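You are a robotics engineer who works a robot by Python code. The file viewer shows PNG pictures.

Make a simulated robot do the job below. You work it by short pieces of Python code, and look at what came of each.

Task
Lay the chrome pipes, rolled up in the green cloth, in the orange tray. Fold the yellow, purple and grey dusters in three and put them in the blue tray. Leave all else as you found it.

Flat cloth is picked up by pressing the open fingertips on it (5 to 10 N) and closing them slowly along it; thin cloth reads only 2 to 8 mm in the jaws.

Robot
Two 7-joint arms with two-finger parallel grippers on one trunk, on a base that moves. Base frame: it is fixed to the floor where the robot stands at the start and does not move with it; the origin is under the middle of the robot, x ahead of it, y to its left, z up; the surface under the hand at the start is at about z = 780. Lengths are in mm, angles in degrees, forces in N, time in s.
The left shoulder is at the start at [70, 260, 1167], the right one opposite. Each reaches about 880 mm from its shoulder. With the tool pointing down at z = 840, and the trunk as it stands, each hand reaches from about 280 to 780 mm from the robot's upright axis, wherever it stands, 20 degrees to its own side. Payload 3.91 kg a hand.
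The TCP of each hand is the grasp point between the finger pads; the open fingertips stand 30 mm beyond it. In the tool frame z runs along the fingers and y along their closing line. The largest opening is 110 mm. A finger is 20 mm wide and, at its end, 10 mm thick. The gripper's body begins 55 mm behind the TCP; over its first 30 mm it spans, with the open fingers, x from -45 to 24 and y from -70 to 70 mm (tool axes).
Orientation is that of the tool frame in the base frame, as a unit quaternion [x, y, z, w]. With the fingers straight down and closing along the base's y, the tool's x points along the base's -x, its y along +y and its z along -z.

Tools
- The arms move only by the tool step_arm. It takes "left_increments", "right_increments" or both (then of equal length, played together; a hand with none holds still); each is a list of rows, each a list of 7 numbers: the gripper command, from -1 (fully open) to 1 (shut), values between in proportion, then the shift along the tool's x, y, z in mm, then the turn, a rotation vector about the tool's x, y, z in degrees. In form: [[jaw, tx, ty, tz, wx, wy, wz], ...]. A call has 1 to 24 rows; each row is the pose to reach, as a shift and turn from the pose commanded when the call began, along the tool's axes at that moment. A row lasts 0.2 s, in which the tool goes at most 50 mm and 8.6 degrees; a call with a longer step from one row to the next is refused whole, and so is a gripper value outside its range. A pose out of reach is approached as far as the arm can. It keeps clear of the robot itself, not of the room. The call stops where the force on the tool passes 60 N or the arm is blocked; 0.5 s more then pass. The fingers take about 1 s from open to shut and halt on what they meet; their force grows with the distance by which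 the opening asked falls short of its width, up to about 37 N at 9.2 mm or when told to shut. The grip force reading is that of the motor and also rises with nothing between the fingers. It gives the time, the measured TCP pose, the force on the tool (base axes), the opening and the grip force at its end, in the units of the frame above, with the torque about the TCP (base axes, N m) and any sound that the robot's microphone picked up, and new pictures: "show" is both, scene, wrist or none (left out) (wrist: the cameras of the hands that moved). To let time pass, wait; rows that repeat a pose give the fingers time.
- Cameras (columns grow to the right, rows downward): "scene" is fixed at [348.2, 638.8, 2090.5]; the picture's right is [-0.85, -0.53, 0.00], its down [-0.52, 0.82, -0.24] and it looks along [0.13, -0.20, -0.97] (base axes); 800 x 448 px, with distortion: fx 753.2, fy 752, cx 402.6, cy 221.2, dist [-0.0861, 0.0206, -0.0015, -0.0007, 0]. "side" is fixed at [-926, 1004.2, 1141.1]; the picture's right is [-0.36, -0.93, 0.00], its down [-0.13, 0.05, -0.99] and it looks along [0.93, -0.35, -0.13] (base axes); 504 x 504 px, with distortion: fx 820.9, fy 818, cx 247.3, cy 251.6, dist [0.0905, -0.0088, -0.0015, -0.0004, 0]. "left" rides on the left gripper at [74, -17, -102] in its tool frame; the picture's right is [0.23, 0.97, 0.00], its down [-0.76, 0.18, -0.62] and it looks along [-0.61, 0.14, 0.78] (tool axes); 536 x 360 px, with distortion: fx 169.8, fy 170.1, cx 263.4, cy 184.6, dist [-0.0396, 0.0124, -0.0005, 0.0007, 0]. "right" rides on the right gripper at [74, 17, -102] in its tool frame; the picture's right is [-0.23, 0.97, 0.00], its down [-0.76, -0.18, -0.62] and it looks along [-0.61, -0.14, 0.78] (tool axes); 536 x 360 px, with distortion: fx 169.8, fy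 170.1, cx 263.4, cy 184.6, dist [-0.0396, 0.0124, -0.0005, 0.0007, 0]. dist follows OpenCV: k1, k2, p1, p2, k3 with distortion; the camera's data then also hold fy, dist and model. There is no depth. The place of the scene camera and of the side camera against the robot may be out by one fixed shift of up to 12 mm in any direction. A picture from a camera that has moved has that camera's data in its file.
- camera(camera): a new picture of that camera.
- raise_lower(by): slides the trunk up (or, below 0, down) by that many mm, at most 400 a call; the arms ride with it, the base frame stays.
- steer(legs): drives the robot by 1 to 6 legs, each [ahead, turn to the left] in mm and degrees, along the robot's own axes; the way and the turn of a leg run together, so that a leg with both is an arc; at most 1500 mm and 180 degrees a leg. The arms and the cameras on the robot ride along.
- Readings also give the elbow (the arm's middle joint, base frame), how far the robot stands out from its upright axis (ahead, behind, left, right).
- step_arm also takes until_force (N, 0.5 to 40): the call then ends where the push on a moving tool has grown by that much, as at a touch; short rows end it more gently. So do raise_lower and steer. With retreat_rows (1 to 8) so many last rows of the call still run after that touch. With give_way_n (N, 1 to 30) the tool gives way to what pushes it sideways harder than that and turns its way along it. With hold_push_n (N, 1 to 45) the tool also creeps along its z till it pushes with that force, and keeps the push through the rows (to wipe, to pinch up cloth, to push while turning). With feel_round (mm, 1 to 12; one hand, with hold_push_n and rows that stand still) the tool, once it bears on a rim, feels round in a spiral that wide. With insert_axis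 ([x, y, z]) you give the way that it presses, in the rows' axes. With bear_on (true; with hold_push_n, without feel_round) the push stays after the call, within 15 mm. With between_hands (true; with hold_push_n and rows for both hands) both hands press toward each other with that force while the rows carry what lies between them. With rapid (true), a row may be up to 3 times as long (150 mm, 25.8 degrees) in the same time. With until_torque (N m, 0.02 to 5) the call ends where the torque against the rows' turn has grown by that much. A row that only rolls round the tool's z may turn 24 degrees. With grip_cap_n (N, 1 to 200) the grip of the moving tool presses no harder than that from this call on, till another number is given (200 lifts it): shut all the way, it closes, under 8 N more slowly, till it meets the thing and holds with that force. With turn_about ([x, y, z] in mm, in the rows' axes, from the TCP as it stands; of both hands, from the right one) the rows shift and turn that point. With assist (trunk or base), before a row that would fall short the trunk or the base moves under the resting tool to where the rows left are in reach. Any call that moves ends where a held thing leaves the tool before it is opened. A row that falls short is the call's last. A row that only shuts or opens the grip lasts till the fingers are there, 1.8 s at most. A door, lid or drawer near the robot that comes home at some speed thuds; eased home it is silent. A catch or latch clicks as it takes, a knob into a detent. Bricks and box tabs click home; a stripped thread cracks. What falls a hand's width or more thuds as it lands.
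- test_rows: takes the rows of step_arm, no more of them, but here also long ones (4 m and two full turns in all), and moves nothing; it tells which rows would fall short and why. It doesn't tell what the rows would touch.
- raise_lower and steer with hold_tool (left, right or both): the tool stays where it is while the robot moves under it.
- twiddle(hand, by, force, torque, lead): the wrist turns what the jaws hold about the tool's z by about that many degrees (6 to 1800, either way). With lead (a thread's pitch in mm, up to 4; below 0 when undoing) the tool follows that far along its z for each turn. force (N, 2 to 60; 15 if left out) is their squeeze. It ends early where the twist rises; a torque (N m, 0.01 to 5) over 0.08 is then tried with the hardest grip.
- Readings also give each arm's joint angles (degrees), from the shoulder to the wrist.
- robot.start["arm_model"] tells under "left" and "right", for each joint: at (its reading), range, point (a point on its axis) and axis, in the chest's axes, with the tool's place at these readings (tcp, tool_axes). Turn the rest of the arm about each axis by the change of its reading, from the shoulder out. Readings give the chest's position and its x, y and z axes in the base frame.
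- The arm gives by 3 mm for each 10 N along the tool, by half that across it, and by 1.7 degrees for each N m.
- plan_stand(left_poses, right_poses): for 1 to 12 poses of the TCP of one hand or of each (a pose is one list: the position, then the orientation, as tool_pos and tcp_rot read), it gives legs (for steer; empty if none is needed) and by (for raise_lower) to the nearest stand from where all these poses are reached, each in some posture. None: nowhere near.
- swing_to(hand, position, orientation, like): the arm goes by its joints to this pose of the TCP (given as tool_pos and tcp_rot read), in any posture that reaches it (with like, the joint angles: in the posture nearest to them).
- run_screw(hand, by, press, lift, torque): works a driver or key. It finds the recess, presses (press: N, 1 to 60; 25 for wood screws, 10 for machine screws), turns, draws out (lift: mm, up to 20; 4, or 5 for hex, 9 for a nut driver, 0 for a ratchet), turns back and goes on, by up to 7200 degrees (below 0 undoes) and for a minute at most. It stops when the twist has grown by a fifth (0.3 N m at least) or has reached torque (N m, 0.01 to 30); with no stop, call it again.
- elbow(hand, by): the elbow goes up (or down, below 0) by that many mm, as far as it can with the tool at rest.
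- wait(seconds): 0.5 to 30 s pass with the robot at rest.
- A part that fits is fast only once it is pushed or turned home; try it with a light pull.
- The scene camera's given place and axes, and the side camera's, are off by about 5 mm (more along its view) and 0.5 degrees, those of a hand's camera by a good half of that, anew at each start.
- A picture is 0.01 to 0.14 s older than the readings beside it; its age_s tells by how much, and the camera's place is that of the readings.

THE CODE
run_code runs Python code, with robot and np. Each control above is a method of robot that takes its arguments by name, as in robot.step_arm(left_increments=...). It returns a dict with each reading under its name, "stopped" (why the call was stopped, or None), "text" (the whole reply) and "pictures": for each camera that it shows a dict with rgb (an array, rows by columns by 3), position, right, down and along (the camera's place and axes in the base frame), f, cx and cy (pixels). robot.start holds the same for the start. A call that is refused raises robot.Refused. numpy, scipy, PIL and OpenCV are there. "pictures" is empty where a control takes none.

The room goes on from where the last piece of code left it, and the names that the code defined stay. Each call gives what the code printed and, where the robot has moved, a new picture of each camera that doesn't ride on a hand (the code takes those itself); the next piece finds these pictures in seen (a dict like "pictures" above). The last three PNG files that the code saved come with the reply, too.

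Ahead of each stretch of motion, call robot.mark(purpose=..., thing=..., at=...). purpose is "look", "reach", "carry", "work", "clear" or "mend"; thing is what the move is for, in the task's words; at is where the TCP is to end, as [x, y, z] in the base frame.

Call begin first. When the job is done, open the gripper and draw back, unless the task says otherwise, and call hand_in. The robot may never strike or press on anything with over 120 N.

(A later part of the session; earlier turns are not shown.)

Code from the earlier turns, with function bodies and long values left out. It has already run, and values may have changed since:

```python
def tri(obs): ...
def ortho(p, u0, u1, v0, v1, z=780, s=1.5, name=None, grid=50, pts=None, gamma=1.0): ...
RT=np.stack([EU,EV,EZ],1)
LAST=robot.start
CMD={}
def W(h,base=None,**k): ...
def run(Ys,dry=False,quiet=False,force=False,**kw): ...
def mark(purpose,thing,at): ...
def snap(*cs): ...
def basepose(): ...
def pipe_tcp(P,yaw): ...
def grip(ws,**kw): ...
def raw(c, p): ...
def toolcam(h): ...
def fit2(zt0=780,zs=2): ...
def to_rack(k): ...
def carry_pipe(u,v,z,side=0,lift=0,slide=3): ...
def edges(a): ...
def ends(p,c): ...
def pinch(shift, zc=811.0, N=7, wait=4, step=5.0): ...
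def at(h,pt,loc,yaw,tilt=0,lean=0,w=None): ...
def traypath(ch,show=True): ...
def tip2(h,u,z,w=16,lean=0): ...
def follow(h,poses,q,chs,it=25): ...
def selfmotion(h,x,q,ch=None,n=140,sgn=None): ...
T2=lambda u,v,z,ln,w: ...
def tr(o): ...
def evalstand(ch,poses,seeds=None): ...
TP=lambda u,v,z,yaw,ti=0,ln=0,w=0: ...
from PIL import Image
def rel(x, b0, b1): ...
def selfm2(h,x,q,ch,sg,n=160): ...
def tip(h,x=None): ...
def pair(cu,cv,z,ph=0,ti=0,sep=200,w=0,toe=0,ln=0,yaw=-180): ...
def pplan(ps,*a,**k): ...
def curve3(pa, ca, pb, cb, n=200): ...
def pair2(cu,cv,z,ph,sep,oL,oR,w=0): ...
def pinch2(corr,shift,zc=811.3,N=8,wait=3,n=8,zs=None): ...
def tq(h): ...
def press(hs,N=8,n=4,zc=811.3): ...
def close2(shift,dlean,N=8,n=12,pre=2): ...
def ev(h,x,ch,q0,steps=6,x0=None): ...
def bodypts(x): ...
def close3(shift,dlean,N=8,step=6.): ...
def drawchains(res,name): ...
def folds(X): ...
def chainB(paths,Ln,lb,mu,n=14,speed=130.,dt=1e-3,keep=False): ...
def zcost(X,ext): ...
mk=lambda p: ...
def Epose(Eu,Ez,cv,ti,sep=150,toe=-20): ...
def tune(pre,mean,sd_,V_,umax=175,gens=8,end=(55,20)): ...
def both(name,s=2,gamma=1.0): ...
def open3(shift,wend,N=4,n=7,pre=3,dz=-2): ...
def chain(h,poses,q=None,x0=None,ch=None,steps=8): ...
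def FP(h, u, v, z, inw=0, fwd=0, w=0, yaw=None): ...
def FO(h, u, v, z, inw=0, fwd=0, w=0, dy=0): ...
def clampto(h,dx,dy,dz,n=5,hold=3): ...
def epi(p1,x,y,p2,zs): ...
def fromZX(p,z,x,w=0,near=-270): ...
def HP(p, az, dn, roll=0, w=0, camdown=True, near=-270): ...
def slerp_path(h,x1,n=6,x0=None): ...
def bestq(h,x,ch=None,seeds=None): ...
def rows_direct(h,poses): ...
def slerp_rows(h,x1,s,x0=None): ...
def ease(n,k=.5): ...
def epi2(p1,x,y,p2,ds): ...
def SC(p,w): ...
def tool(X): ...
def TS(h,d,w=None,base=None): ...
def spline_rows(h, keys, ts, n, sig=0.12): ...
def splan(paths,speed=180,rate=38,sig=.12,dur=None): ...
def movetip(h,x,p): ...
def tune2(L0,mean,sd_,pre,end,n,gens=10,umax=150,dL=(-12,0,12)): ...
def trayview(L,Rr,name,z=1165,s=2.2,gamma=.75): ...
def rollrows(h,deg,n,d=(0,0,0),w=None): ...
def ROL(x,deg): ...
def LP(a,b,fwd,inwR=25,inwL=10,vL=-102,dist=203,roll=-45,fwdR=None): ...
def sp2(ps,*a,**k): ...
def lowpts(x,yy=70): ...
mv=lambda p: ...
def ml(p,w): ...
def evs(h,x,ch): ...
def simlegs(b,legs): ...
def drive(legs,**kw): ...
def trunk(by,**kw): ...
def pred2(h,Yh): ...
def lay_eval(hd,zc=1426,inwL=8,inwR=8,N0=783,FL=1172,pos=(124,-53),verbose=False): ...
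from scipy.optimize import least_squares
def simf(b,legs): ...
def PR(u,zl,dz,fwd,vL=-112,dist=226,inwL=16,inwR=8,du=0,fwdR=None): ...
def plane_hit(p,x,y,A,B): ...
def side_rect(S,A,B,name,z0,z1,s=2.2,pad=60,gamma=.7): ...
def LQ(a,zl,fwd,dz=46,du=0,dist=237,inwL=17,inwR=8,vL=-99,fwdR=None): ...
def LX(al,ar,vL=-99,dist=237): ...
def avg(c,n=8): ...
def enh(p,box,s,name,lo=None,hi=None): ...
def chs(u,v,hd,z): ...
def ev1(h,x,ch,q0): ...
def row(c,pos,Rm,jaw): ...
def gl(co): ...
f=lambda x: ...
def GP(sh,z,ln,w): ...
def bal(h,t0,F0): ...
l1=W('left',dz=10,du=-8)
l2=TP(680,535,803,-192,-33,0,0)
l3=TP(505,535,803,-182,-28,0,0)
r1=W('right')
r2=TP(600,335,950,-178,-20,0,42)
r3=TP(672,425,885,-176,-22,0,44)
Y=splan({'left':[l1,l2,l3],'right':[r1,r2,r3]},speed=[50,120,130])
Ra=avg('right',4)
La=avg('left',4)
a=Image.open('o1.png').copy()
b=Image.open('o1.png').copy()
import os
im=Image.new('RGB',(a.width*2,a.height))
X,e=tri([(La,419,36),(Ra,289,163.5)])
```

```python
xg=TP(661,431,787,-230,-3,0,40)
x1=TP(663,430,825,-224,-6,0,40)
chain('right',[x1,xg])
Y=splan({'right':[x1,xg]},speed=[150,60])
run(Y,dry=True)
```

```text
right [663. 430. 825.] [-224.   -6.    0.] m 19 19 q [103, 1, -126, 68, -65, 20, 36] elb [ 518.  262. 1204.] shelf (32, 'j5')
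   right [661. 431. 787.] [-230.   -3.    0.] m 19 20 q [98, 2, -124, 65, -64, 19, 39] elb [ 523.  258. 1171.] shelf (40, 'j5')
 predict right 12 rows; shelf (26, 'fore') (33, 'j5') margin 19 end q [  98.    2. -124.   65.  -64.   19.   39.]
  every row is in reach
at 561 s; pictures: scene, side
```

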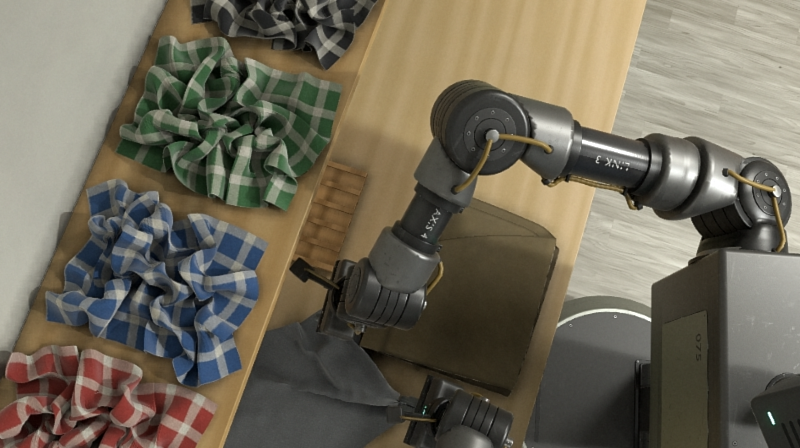

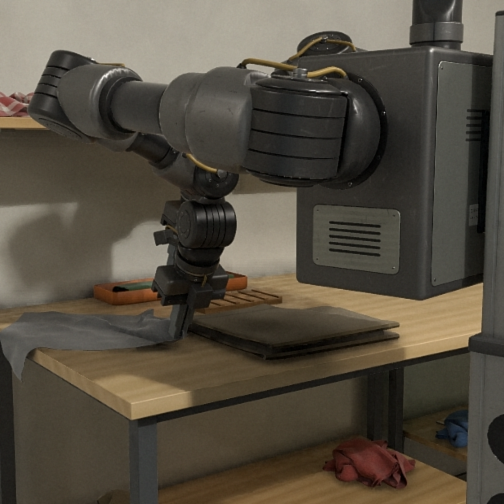

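```python
x1=TP(660,430,818,-222,-9,-3,40)
Y=splan({'right':[x1,xg]},speed=[150,60])
mark('reach','grey duster',xg)
run(Y)
f0=tq('right');print(tip('right'),f0)
Ra=avg('right',4)
enh(Ra,(180,90,340,215),7,'c.png',lo=10,hi=160)
ortho(Ra,600,720,380,490,z=782,s=7,name='o.png',gamma=.6,grid=10)
```

```text
right at [659.98 432.6  815.6 ] [-230.17   -3.22    0.27] w 39.0 gf 0.2 F [ 0.39 -0.1   0.5 ] q [94, 2, -116, 61, -71, 13, 34] shelf (34, 'j5')
[661. 431. 787.] (array([-0.01,  0.05,  0.02]), array([ 0.4, -0.1,  0.5]))
at 564 s; pictures: scene, side, c.png, o.png
```

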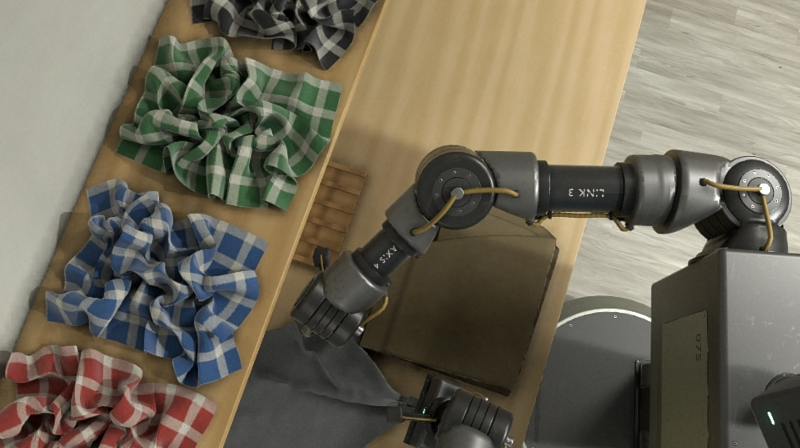

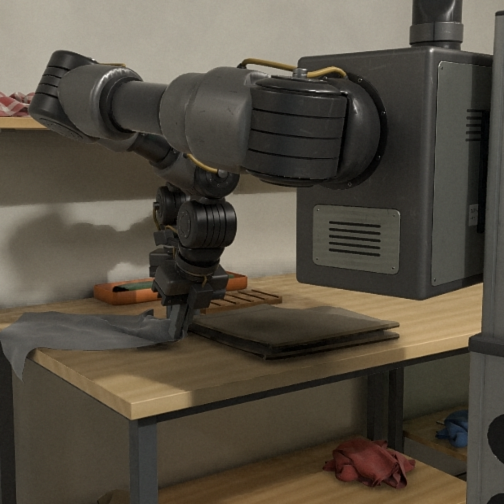

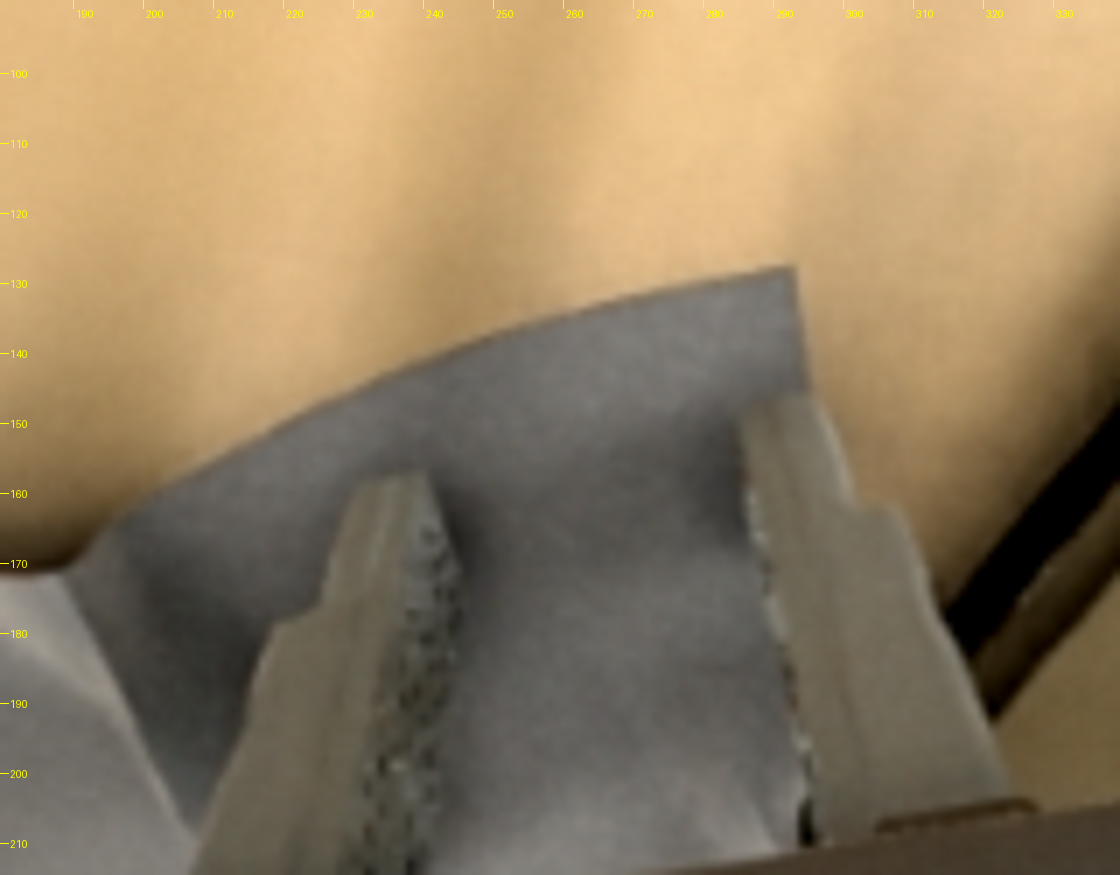

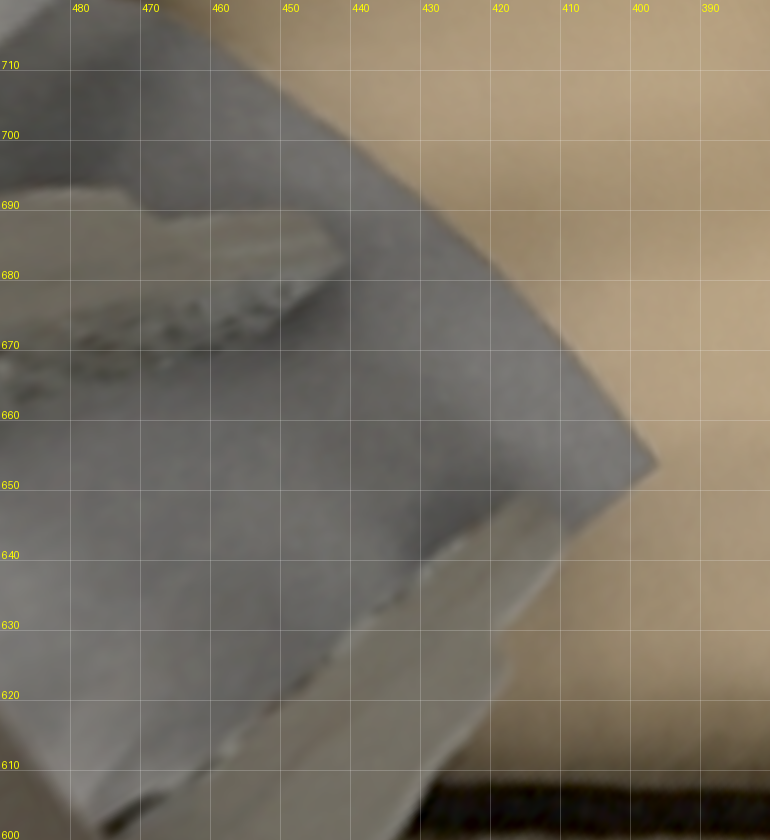

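```python
press(['right'],N=8,n=4,zc=810.6)
print(tq('right'),bal('right',*f0))
```

```text
right at [660.25 432.85 811.7 ] [-230.06   -3.04    0.09] w 39.0 gf 0.1 F [-0.51 -0.8   9.1 ] q [94, 2, -116, 61, -71, 13, 34] shelf (36, 'fore')
(array([-0.04,  0.11,  0.03]), array([-0.5, -0.8,  9.1])) 4.1
at 565 s; pictures: scene, side
```

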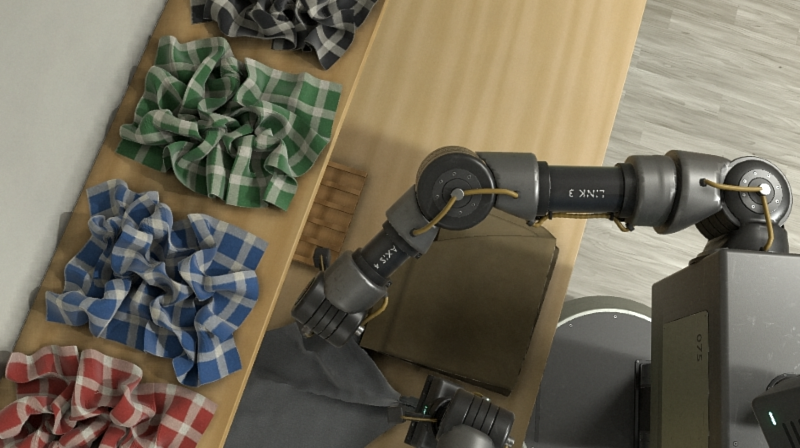

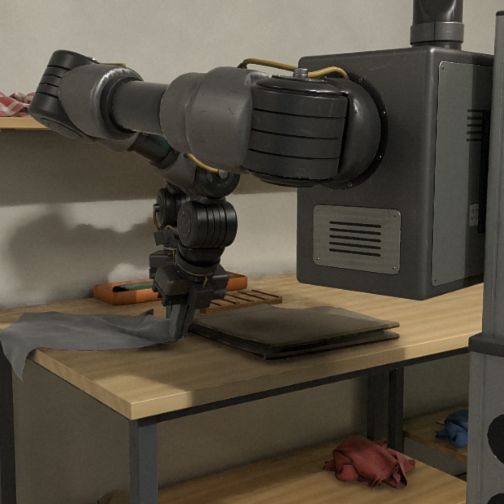

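```python
r=close3({'right':(-5,-4)},{'right':0},N=8,step=5.5)
L,Rr=both('w.png',gamma=0.7)
print(tip('left'),tip('right'),np.linalg.norm(tip('left')-tip('right')))
```

```text
right at [655.6  428.64 811.7 ] [-230.16   -2.76   -0.42] w 0.0 gf 29.3 F [0.94 0.49 7.8 ] q [94, 4, -115, 64, -71, 11, 35] shelf (38, 'fore')
t 573.0 [(array([0.02, 0.04, 0.  ]), array([0.9, 0.5, 7.8]))]
[505. 535. 803.] [656.76 427.61 779.79] 187.35798116174632
at 573 s; pictures: scene, side, w.png
```

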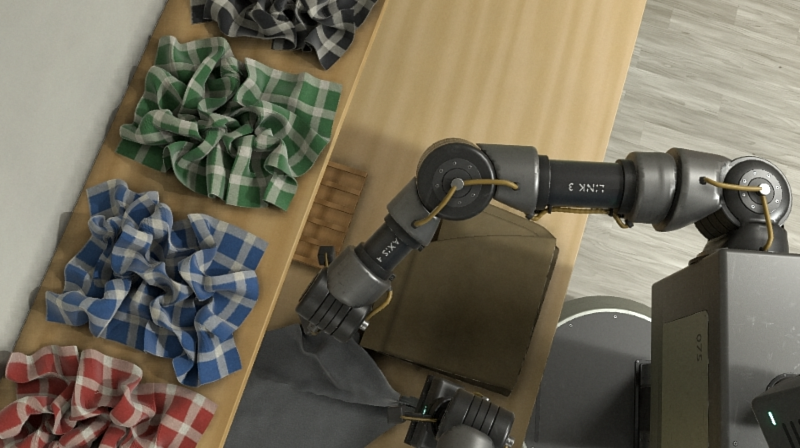

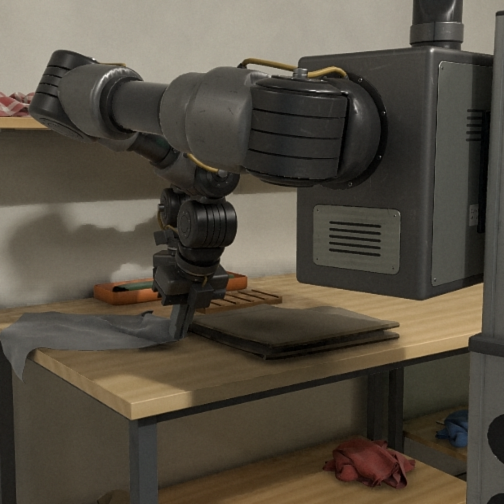

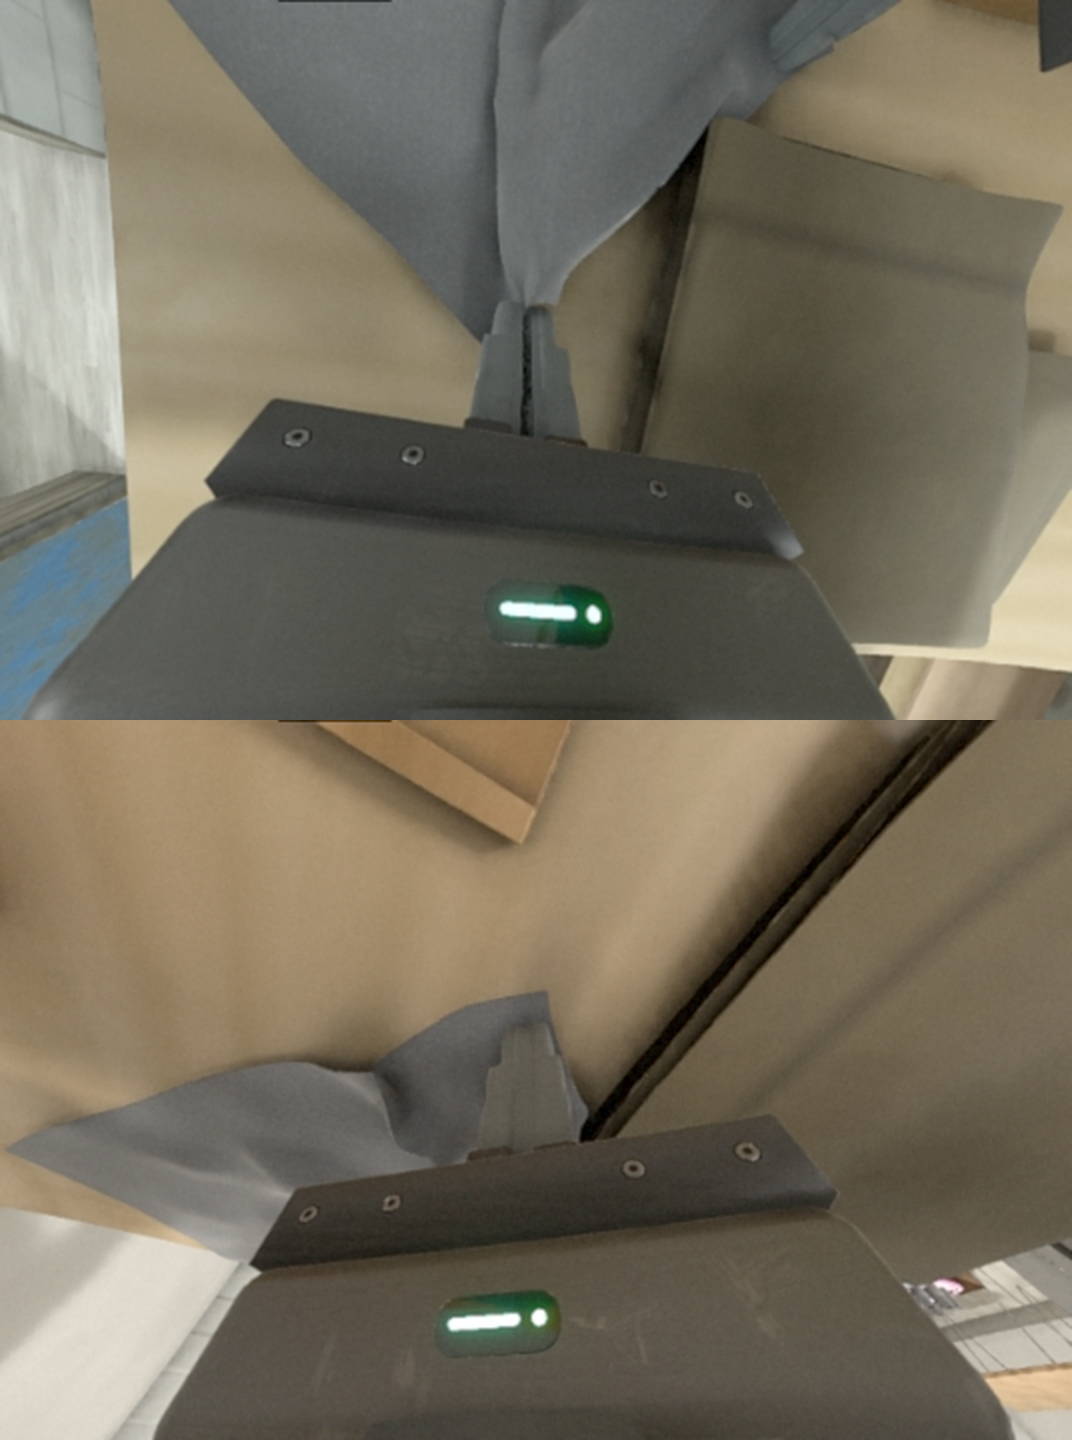

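```python
Ra=avg('right',4)
enh(Ra,(150,110,320,230),7,'c.png',lo=10,hi=160)
ortho(Ra,600,760,370,520,z=782,s=6,name='o.png',gamma=.6,grid=10)
print(LAST['text'][:600])
```

```text
t: 573.0
left_tool_pos: [345.9, 637.9, 829.3]
left_tcp_rot: [0.966, 0.101, 0.238, -0.026]
left_contact_force: [0.4, 0.1, -0.2]
left_mean force: [0.49, 0.06, -0.15]
left_wrist_torque: [0.0, 0.04, -0.03]
left_grip_width: 2.1
left_grip_force: 37.2
left_joint angles: [99.0, 3.3, -116.2, 116.7, -65.8, -30.6, 5.7]
left_elbow: [214.0, 818.0, 1181.0]
right_tool_pos: [533.3, 573.7, 811.7]
right_tcp_rot: [0.95, -0.311, 0.024, 0.004]
right_contact_force: [0.8, 0.7, 7.8]
right_mean force: [0.62, 1.07, 7.75]
right_wrist_torque: [0.01, 0.04, 0.0]
right_grip_width: 0.0
right_grip_force: 29.3
right_joint angl
at 573 s; pictures: c.png, o.png
```

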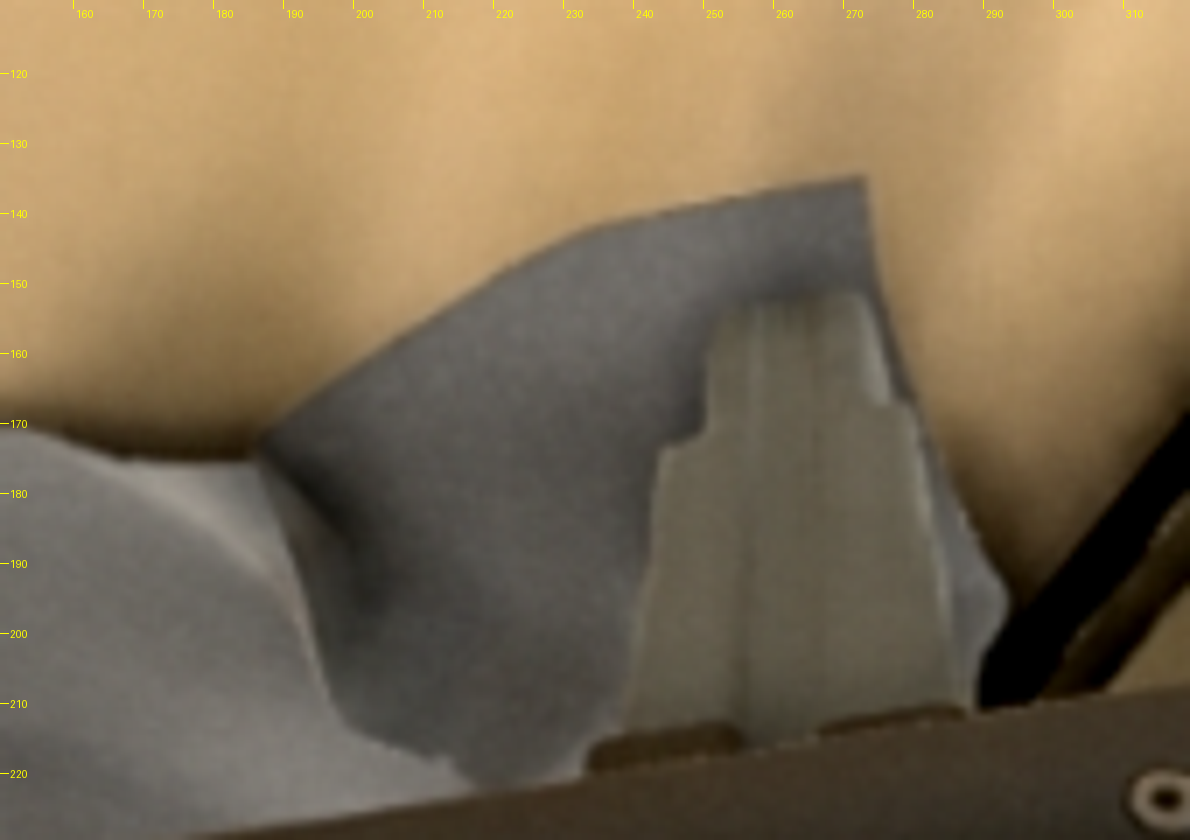

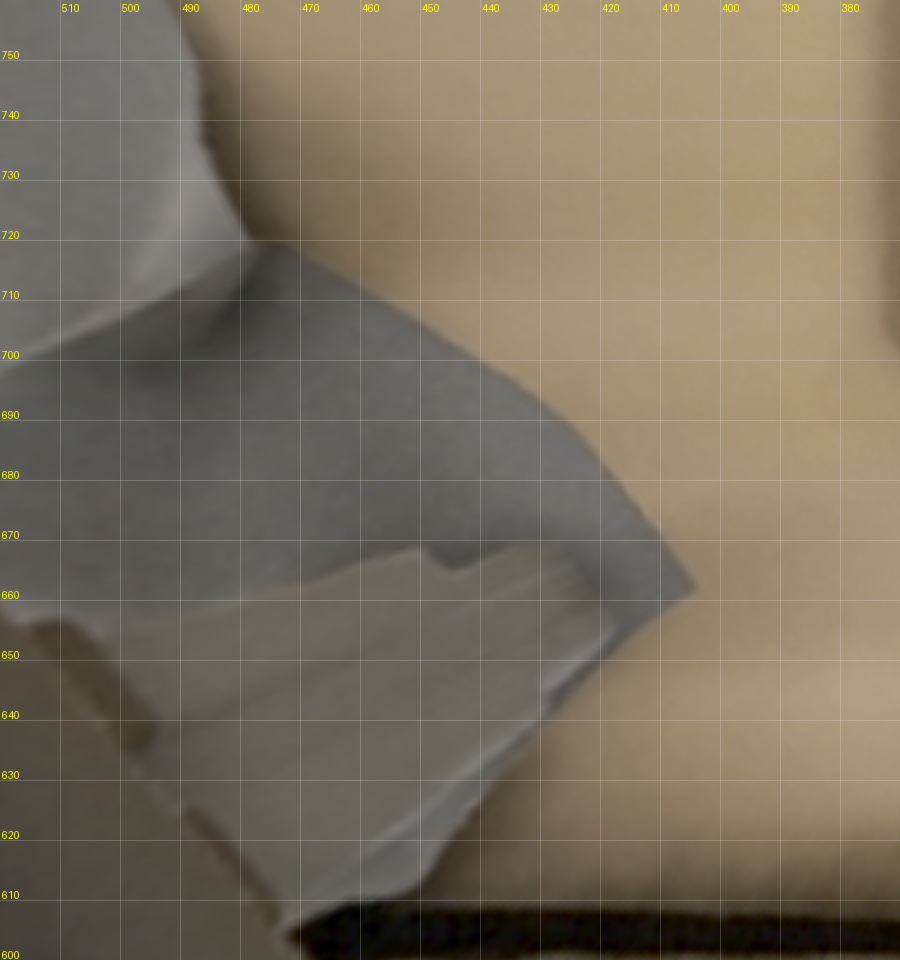

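```python
n_=np.array([.77,.64]);p_=np.array([656.8,427.8])
def RP(sh,z,w,ti=-8): return TP(p_[0]+sh*n_[0]+.4,p_[1]+sh*n_[1]-.5,z,-230,ti,0,w)
pts=[RP(0,787,0,-4),RP(26.5,789,53),RP(26.5,785.5,53)]
chain('right',pts)
Y=splan({'right':pts},speed=[40,42,30],sig=.08)
mark('mend','grey duster',pts[-1])
run(Y)
f0=tq('right');print(f0)
press(['right'],N=8,n=4,zc=811)
print(tq('right'),bal('right',*f0))
Ra=avg('right',4)
enh(Ra,(160,100,330,230),7,'c.png',lo=10,hi=160)
```

```text
right [657. 427. 787.] [-230.   -4.    0.] m 20 20 q [98, 2, -124, 67, -64, 18, 41] elb [ 523.  256. 1173.] shelf (44, 'fore')
   right [678. 444. 789.] [-230.   -8.    0.] m 17 17 q [97, -5, -127, 55, -67, 20, 36] elb [ 510.  297. 1162.] shelf (42, 'j5')
   right [678. 444. 786.] [-230.   -8.    0.] m 17 17 q [96, -5, -127, 55, -67, 19, 36] elb [ 510.  297. 1159.] shelf (44, 'j5')
right at [674.04 446.94 813.5 ] [-230.03   -8.04    0.63] w 52.8 gf 0.1 F [0.19 0.36 0.7 ] q [94, -4, -120, 51, -73, 14, 31] shelf (38, 'fore')
(array([-0.05,  0.04,  0.01]), array([0.2, 0.4, 0.7]))
right at [674.09 447.14 812.3 ] [-230.03   -8.02    0.16] w 52.5 gf 0.1 F [-0.87 -0.61  9.1 ] q [93, -4, -119, 51, -73, 14, 31] shelf (39, 'fore')
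(array([0.06, 0.02, 0.02]), array([-0.9, -0.6,  9.1])) -16.2
at 576 s; pictures: scene, side, c.png
```

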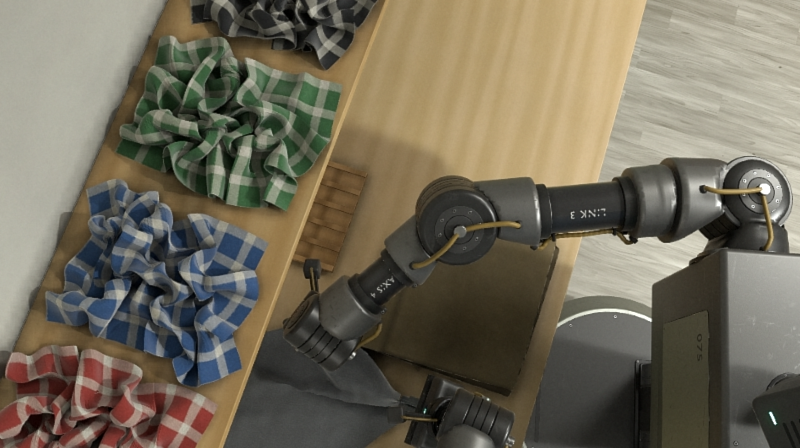

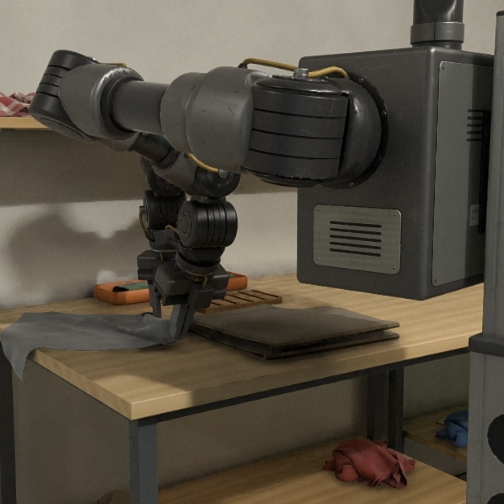

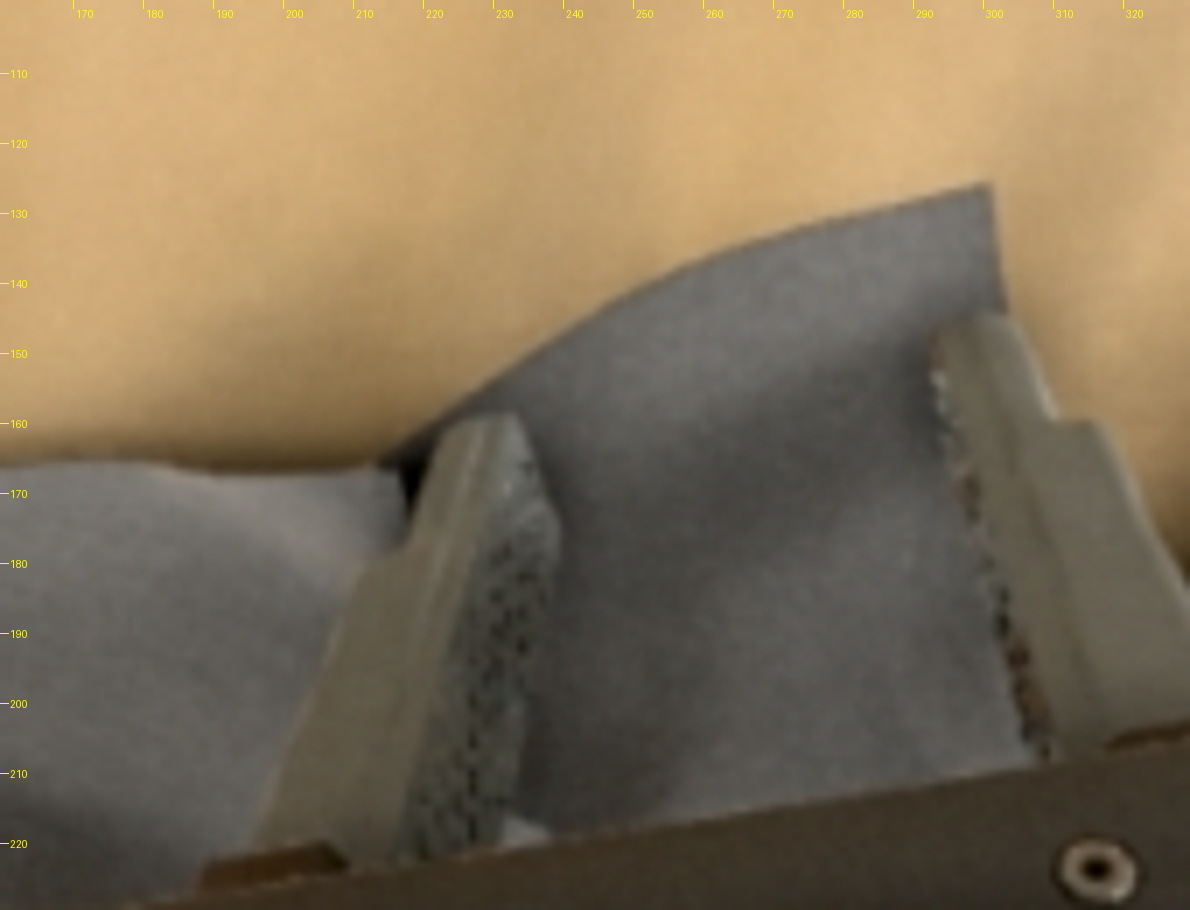

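```python
r=close3({'right':(-25*.77,-25*.64)},{'right':-.1},N=8,step=6.)
L,Rr=both('w.png',gamma=0.7)
print(tip('left'),tip('right'),np.linalg.norm(tip('left')-tip('right')))
```

```text
right at [655.71 431.6  812.3 ] [-230.13   -8.23    0.08] w 2.1 gf 37.1 F [1.48 0.56 9.4 ] q [94, 1, -116, 63, -74, 9, 37] shelf (47, 'fore')
t 578.2 [(array([-0.02,  0.09,  0.  ]), array([1.5, 0.6, 9.4]))]
[505. 535. 803.] [658.65 428.01 780.28] 188.5978886244981
at 578 s; pictures: scene, side, w.png
```

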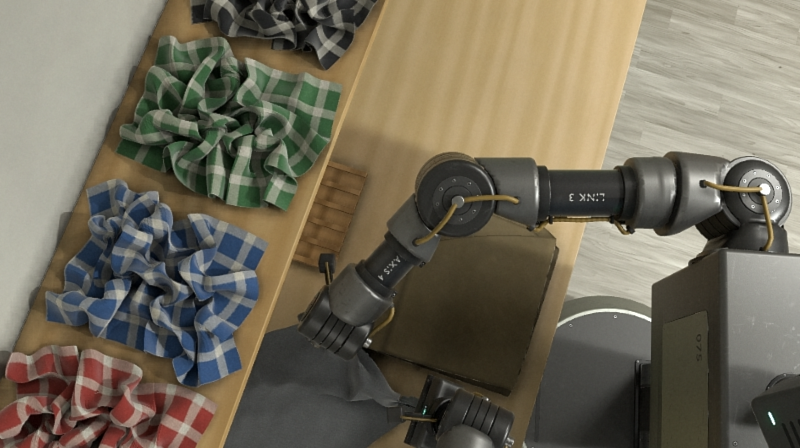

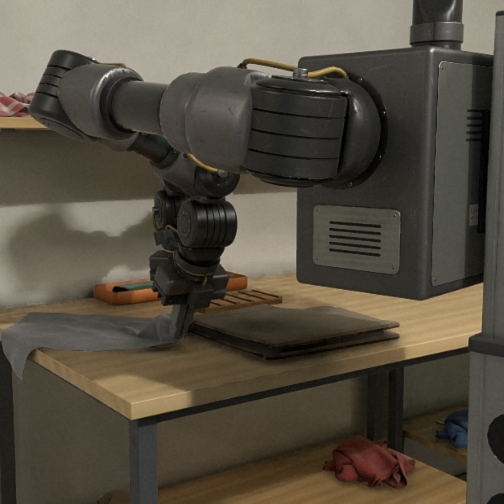

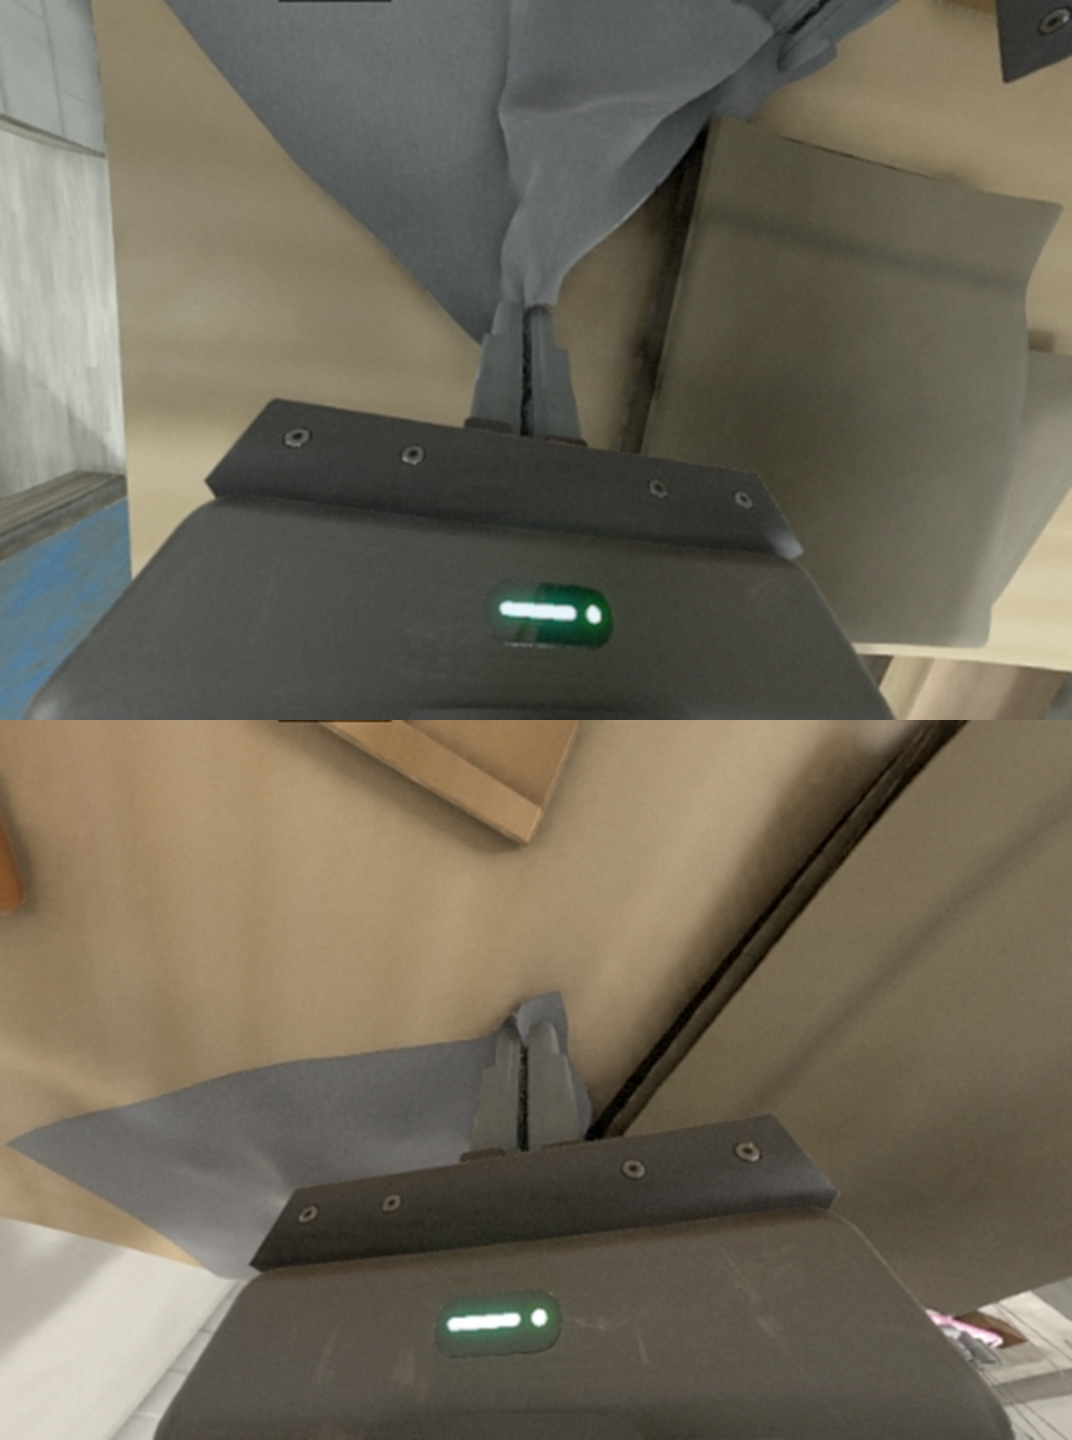

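```python
P0={'left':W('left',dz=8,dyaw=-4),'right':W('right',dz=16,du=-3)}
P1={'left':TP(492,545,870,-208,-28,-8),'right':TP(625,415,850,-236,-6,-12)}
P2={'left':TP(482,558,945,-236,-29,-18),'right':TP(572,380,927,-246,-2,-21)}
P3={'left':TP(480,560,990,-251,-30,-25),'right':TP(545,366,972,-251,0,-25)}
for h in ('left','right'): chain(h,[p[h] for p in (P0,P1,P2,P3)])
Y=sp2([P0,P1,P2,P3],speed=[50,140,170,170])
print([round(np.linalg.norm(tip('left',a)-tip('right',b))) for a,b in zip(Y['left'],Y['right'])])
run(Y,dry=True)
```

```text
left [505. 534. 811.] [-186.  -28.    0.] m 23 24 q [102, 4, -119, 118, -60, -30, 1] elb [ 400.  745. 1202.] shelf (236, 'upper')
   left [492. 545. 870.] [-208.  -28.   -8.] m 18 18 q [111, 9, -117, 126, -57, -25, -22] elb [ 376.  776. 1257.] shelf (259, 'body')
   left [482. 558. 945.] [-236.  -29.  -18.] m 12 12 q [118, 21, -113, 132, -51, -20, -57] elb [ 327.  844. 1295.] shelf (216, 'body')
   left [480. 560. 990.] [-251.  -30.  -25.] m 10 10 q [120, 29, -108, 134, -48, -15, -78] elb [ 294.  883. 1301.] shelf (201, 'body')
   right [656. 428. 796.] [-230.   -8.    0.] m 18 18 q [100, -1, -126, 68, -66, 16, 43] elb [ 517.  270. 1183.] shelf (52, 'j5')
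   right [625. 415. 850.] [-236.   -6.  -12.] m 19 24 q [109, 10, -122, 96, -60, 2, 65] elb [ 521.  198. 1241.] shelf (85, 'j5')
   right [572. 380. 927.] [-246.   -2.  -21.] m 23 23 q [122, 18, -121, 121, -59, -5, 89] elb [ 493.  142. 1317.] shelf (120, 'body')
   right [545. 366. 972.] [-251.    0.  -25.] m 14 14 q [130, 19, -120, 130, -59, -5, 101] elb [ 464.  128. 1361.] shelf (129, 'body')
[188, 186, 185, 185, 186, 187, 189, 192, 196, 200, 202, 205, 205]
 predict left 13 rows; shelf (201, 'body') (201, 'body') margin 10 end q [ 120.   29. -109.  134.  -48.  -15.  -78.]
 predict right 13 rows; shelf (44, 'fore') (53, 'fore') margin 14 end q [ 130.   19. -120.  130.  -59.   -5.  101.]
  every row is in reach
at 578 s; pictures: scene, side
```

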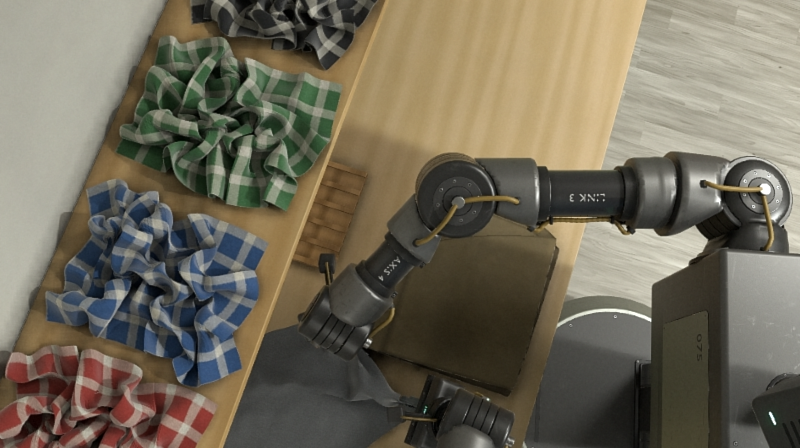

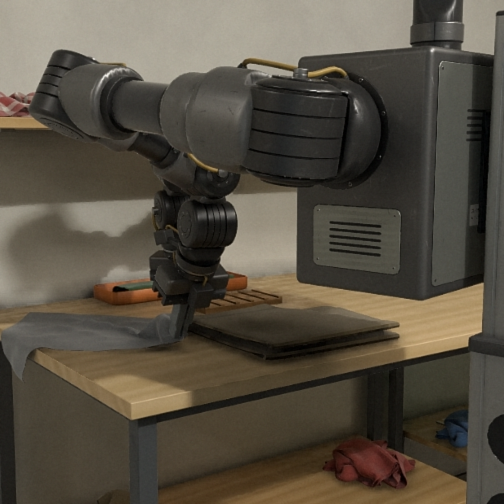

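```python
mark('carry','grey duster',P3['left'])
run(Y)
L,Rr=both('w.png',gamma=0.7)
```

```text
left at [ 464.88  570.36 1013.3 ] [-250.98  -29.73  -24.44] w 2.1 gf 36.7 F [ 0.83 -0.82 -0.7 ] q [116, 30, -102, 134, -54, -14, -77] shelf (200, 'body')
right at [533.12 361.32 998.6 ] [-250.61   -0.    -24.79] w 2.1 gf 36.9 F [-0.2   1.29  0.9 ] q [124, 22, -110, 130, -69, -5, 100] shelf (129, 'body')
at 582 s; pictures: scene, side, w.png
```

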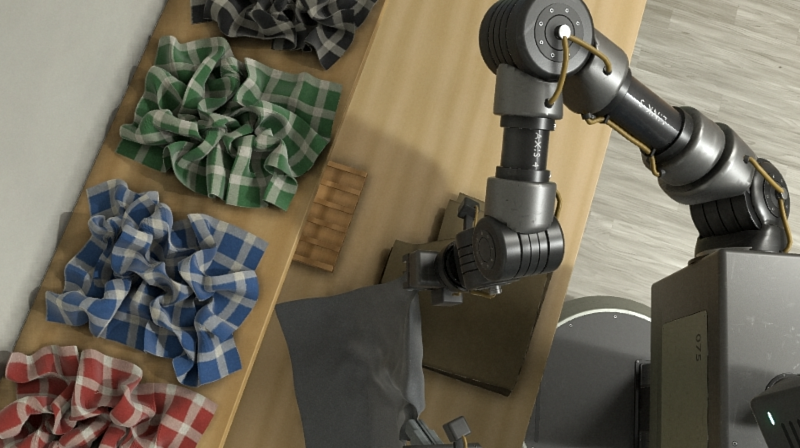

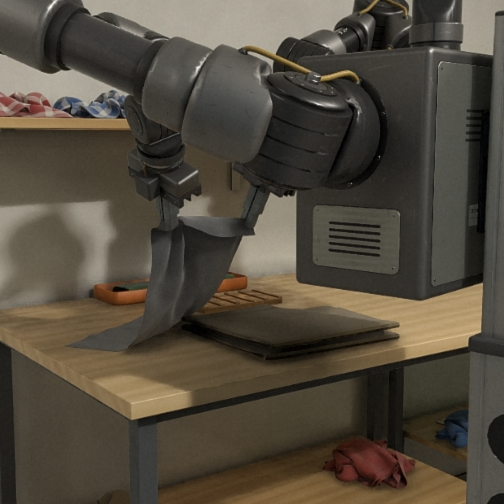

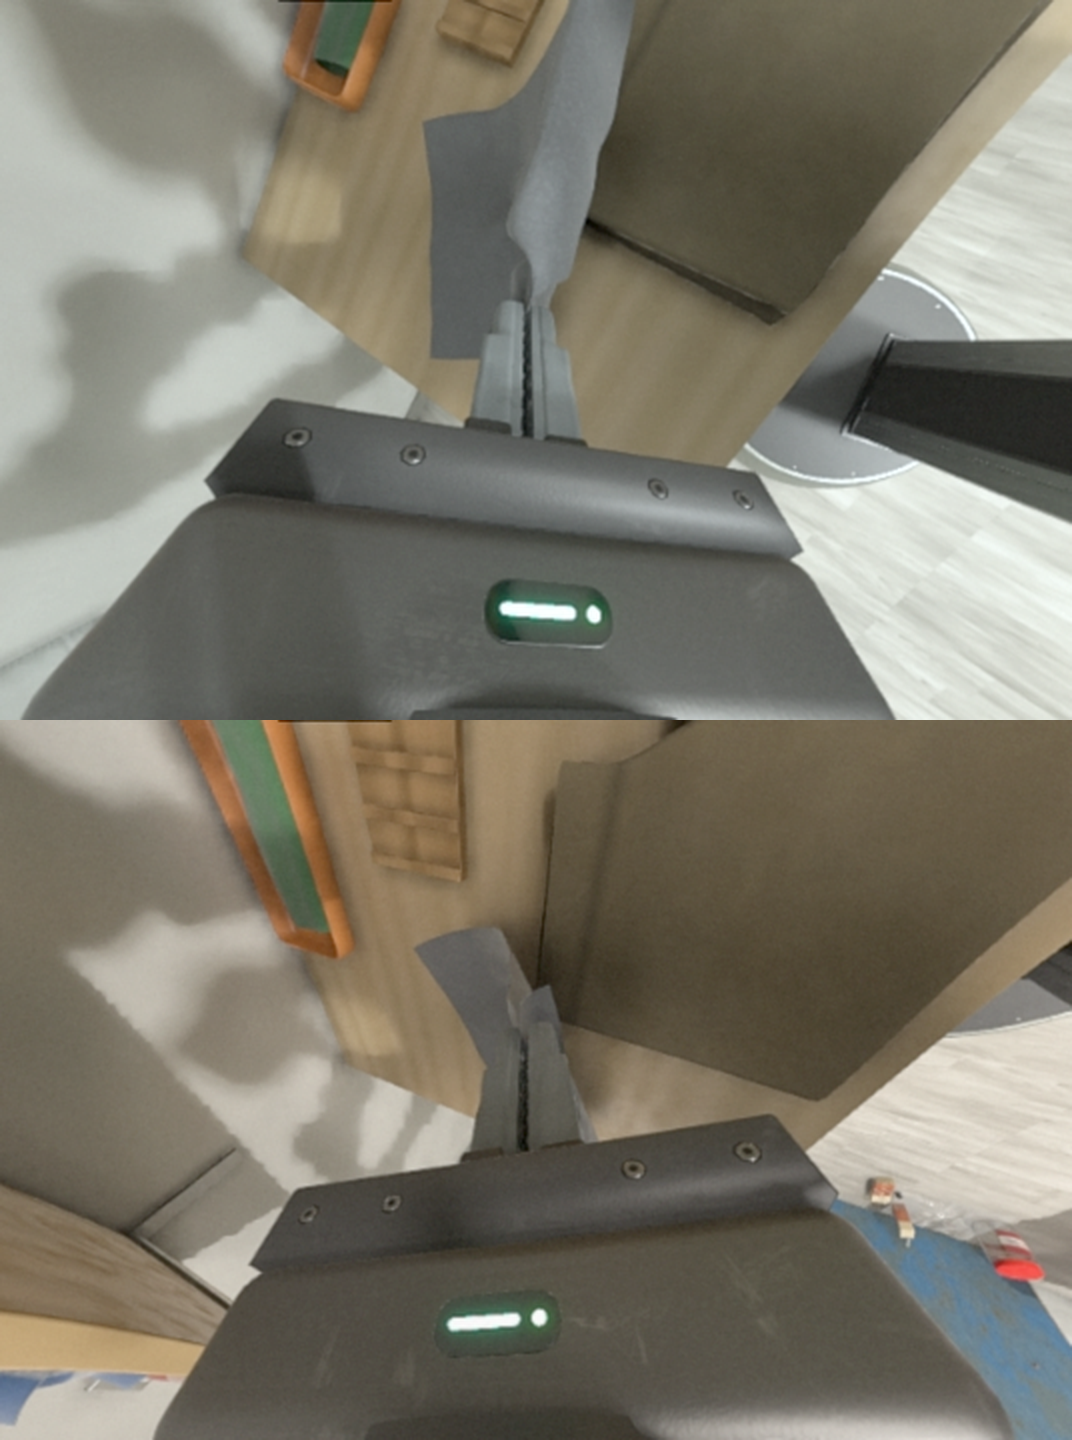

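```python
mark('carry','grey duster',W('left',dz=291))
trunk(291)
L,Rr=both('w.png',gamma=0.7)
print(tip('left'),tip('right'),np.linalg.norm(tip('left')-tip('right')),tq('left'),tq('right'))
Sa=avg('side',4);side_rect(Sa,tip('left'),tip('right'),'r.png',880,1330,gamma=.6)
bN=basepose();bT=np.array([126,-53,0.5])
f=lambda x:simf(bN,[[0,x[0]],[x[1],0],[125,bT[2]-bN[2]-x[0]]])[:2]-bT[:2]
s=least_squares(f,[-100,356]);legs=[[0,float(s.x[0])],[float(s.x[1]),0],[125,float(bT[2]-bN[2]-s.x[0])]]
print(np.round(legs,1));print(simlegs(bN,legs))
for h in ('left','right'): print(tip(h,rel(CMD[h],bN,bT)).round())
```

```text
t 585.7 chest [  30.  390. 1426.]
[ 479.26  559.25 1279.88] [ 544.83  365.38 1261.44] 205.4854702118628 (array([-0.04,  0.02,  0.01]), array([ 0.4, -0.6, -0.6])) (array([-0.09,  0.09,  0.03]), array([-0.3,  1. ,  1. ]))
[[   0.  -101.1]
 [ 366.1    0. ]
 [ 125.    88.1]]
[[ 29.  390.7  13.5]
 [ 29.  390.7 -87.6]
 [ 44.1  24.9 -87.6]
 [126.  -53.    0.5]]
[ 603.   10. 1280.]
[ 623. -194. 1261.]
at 586 s; pictures: scene, side, w.png, r.png
```

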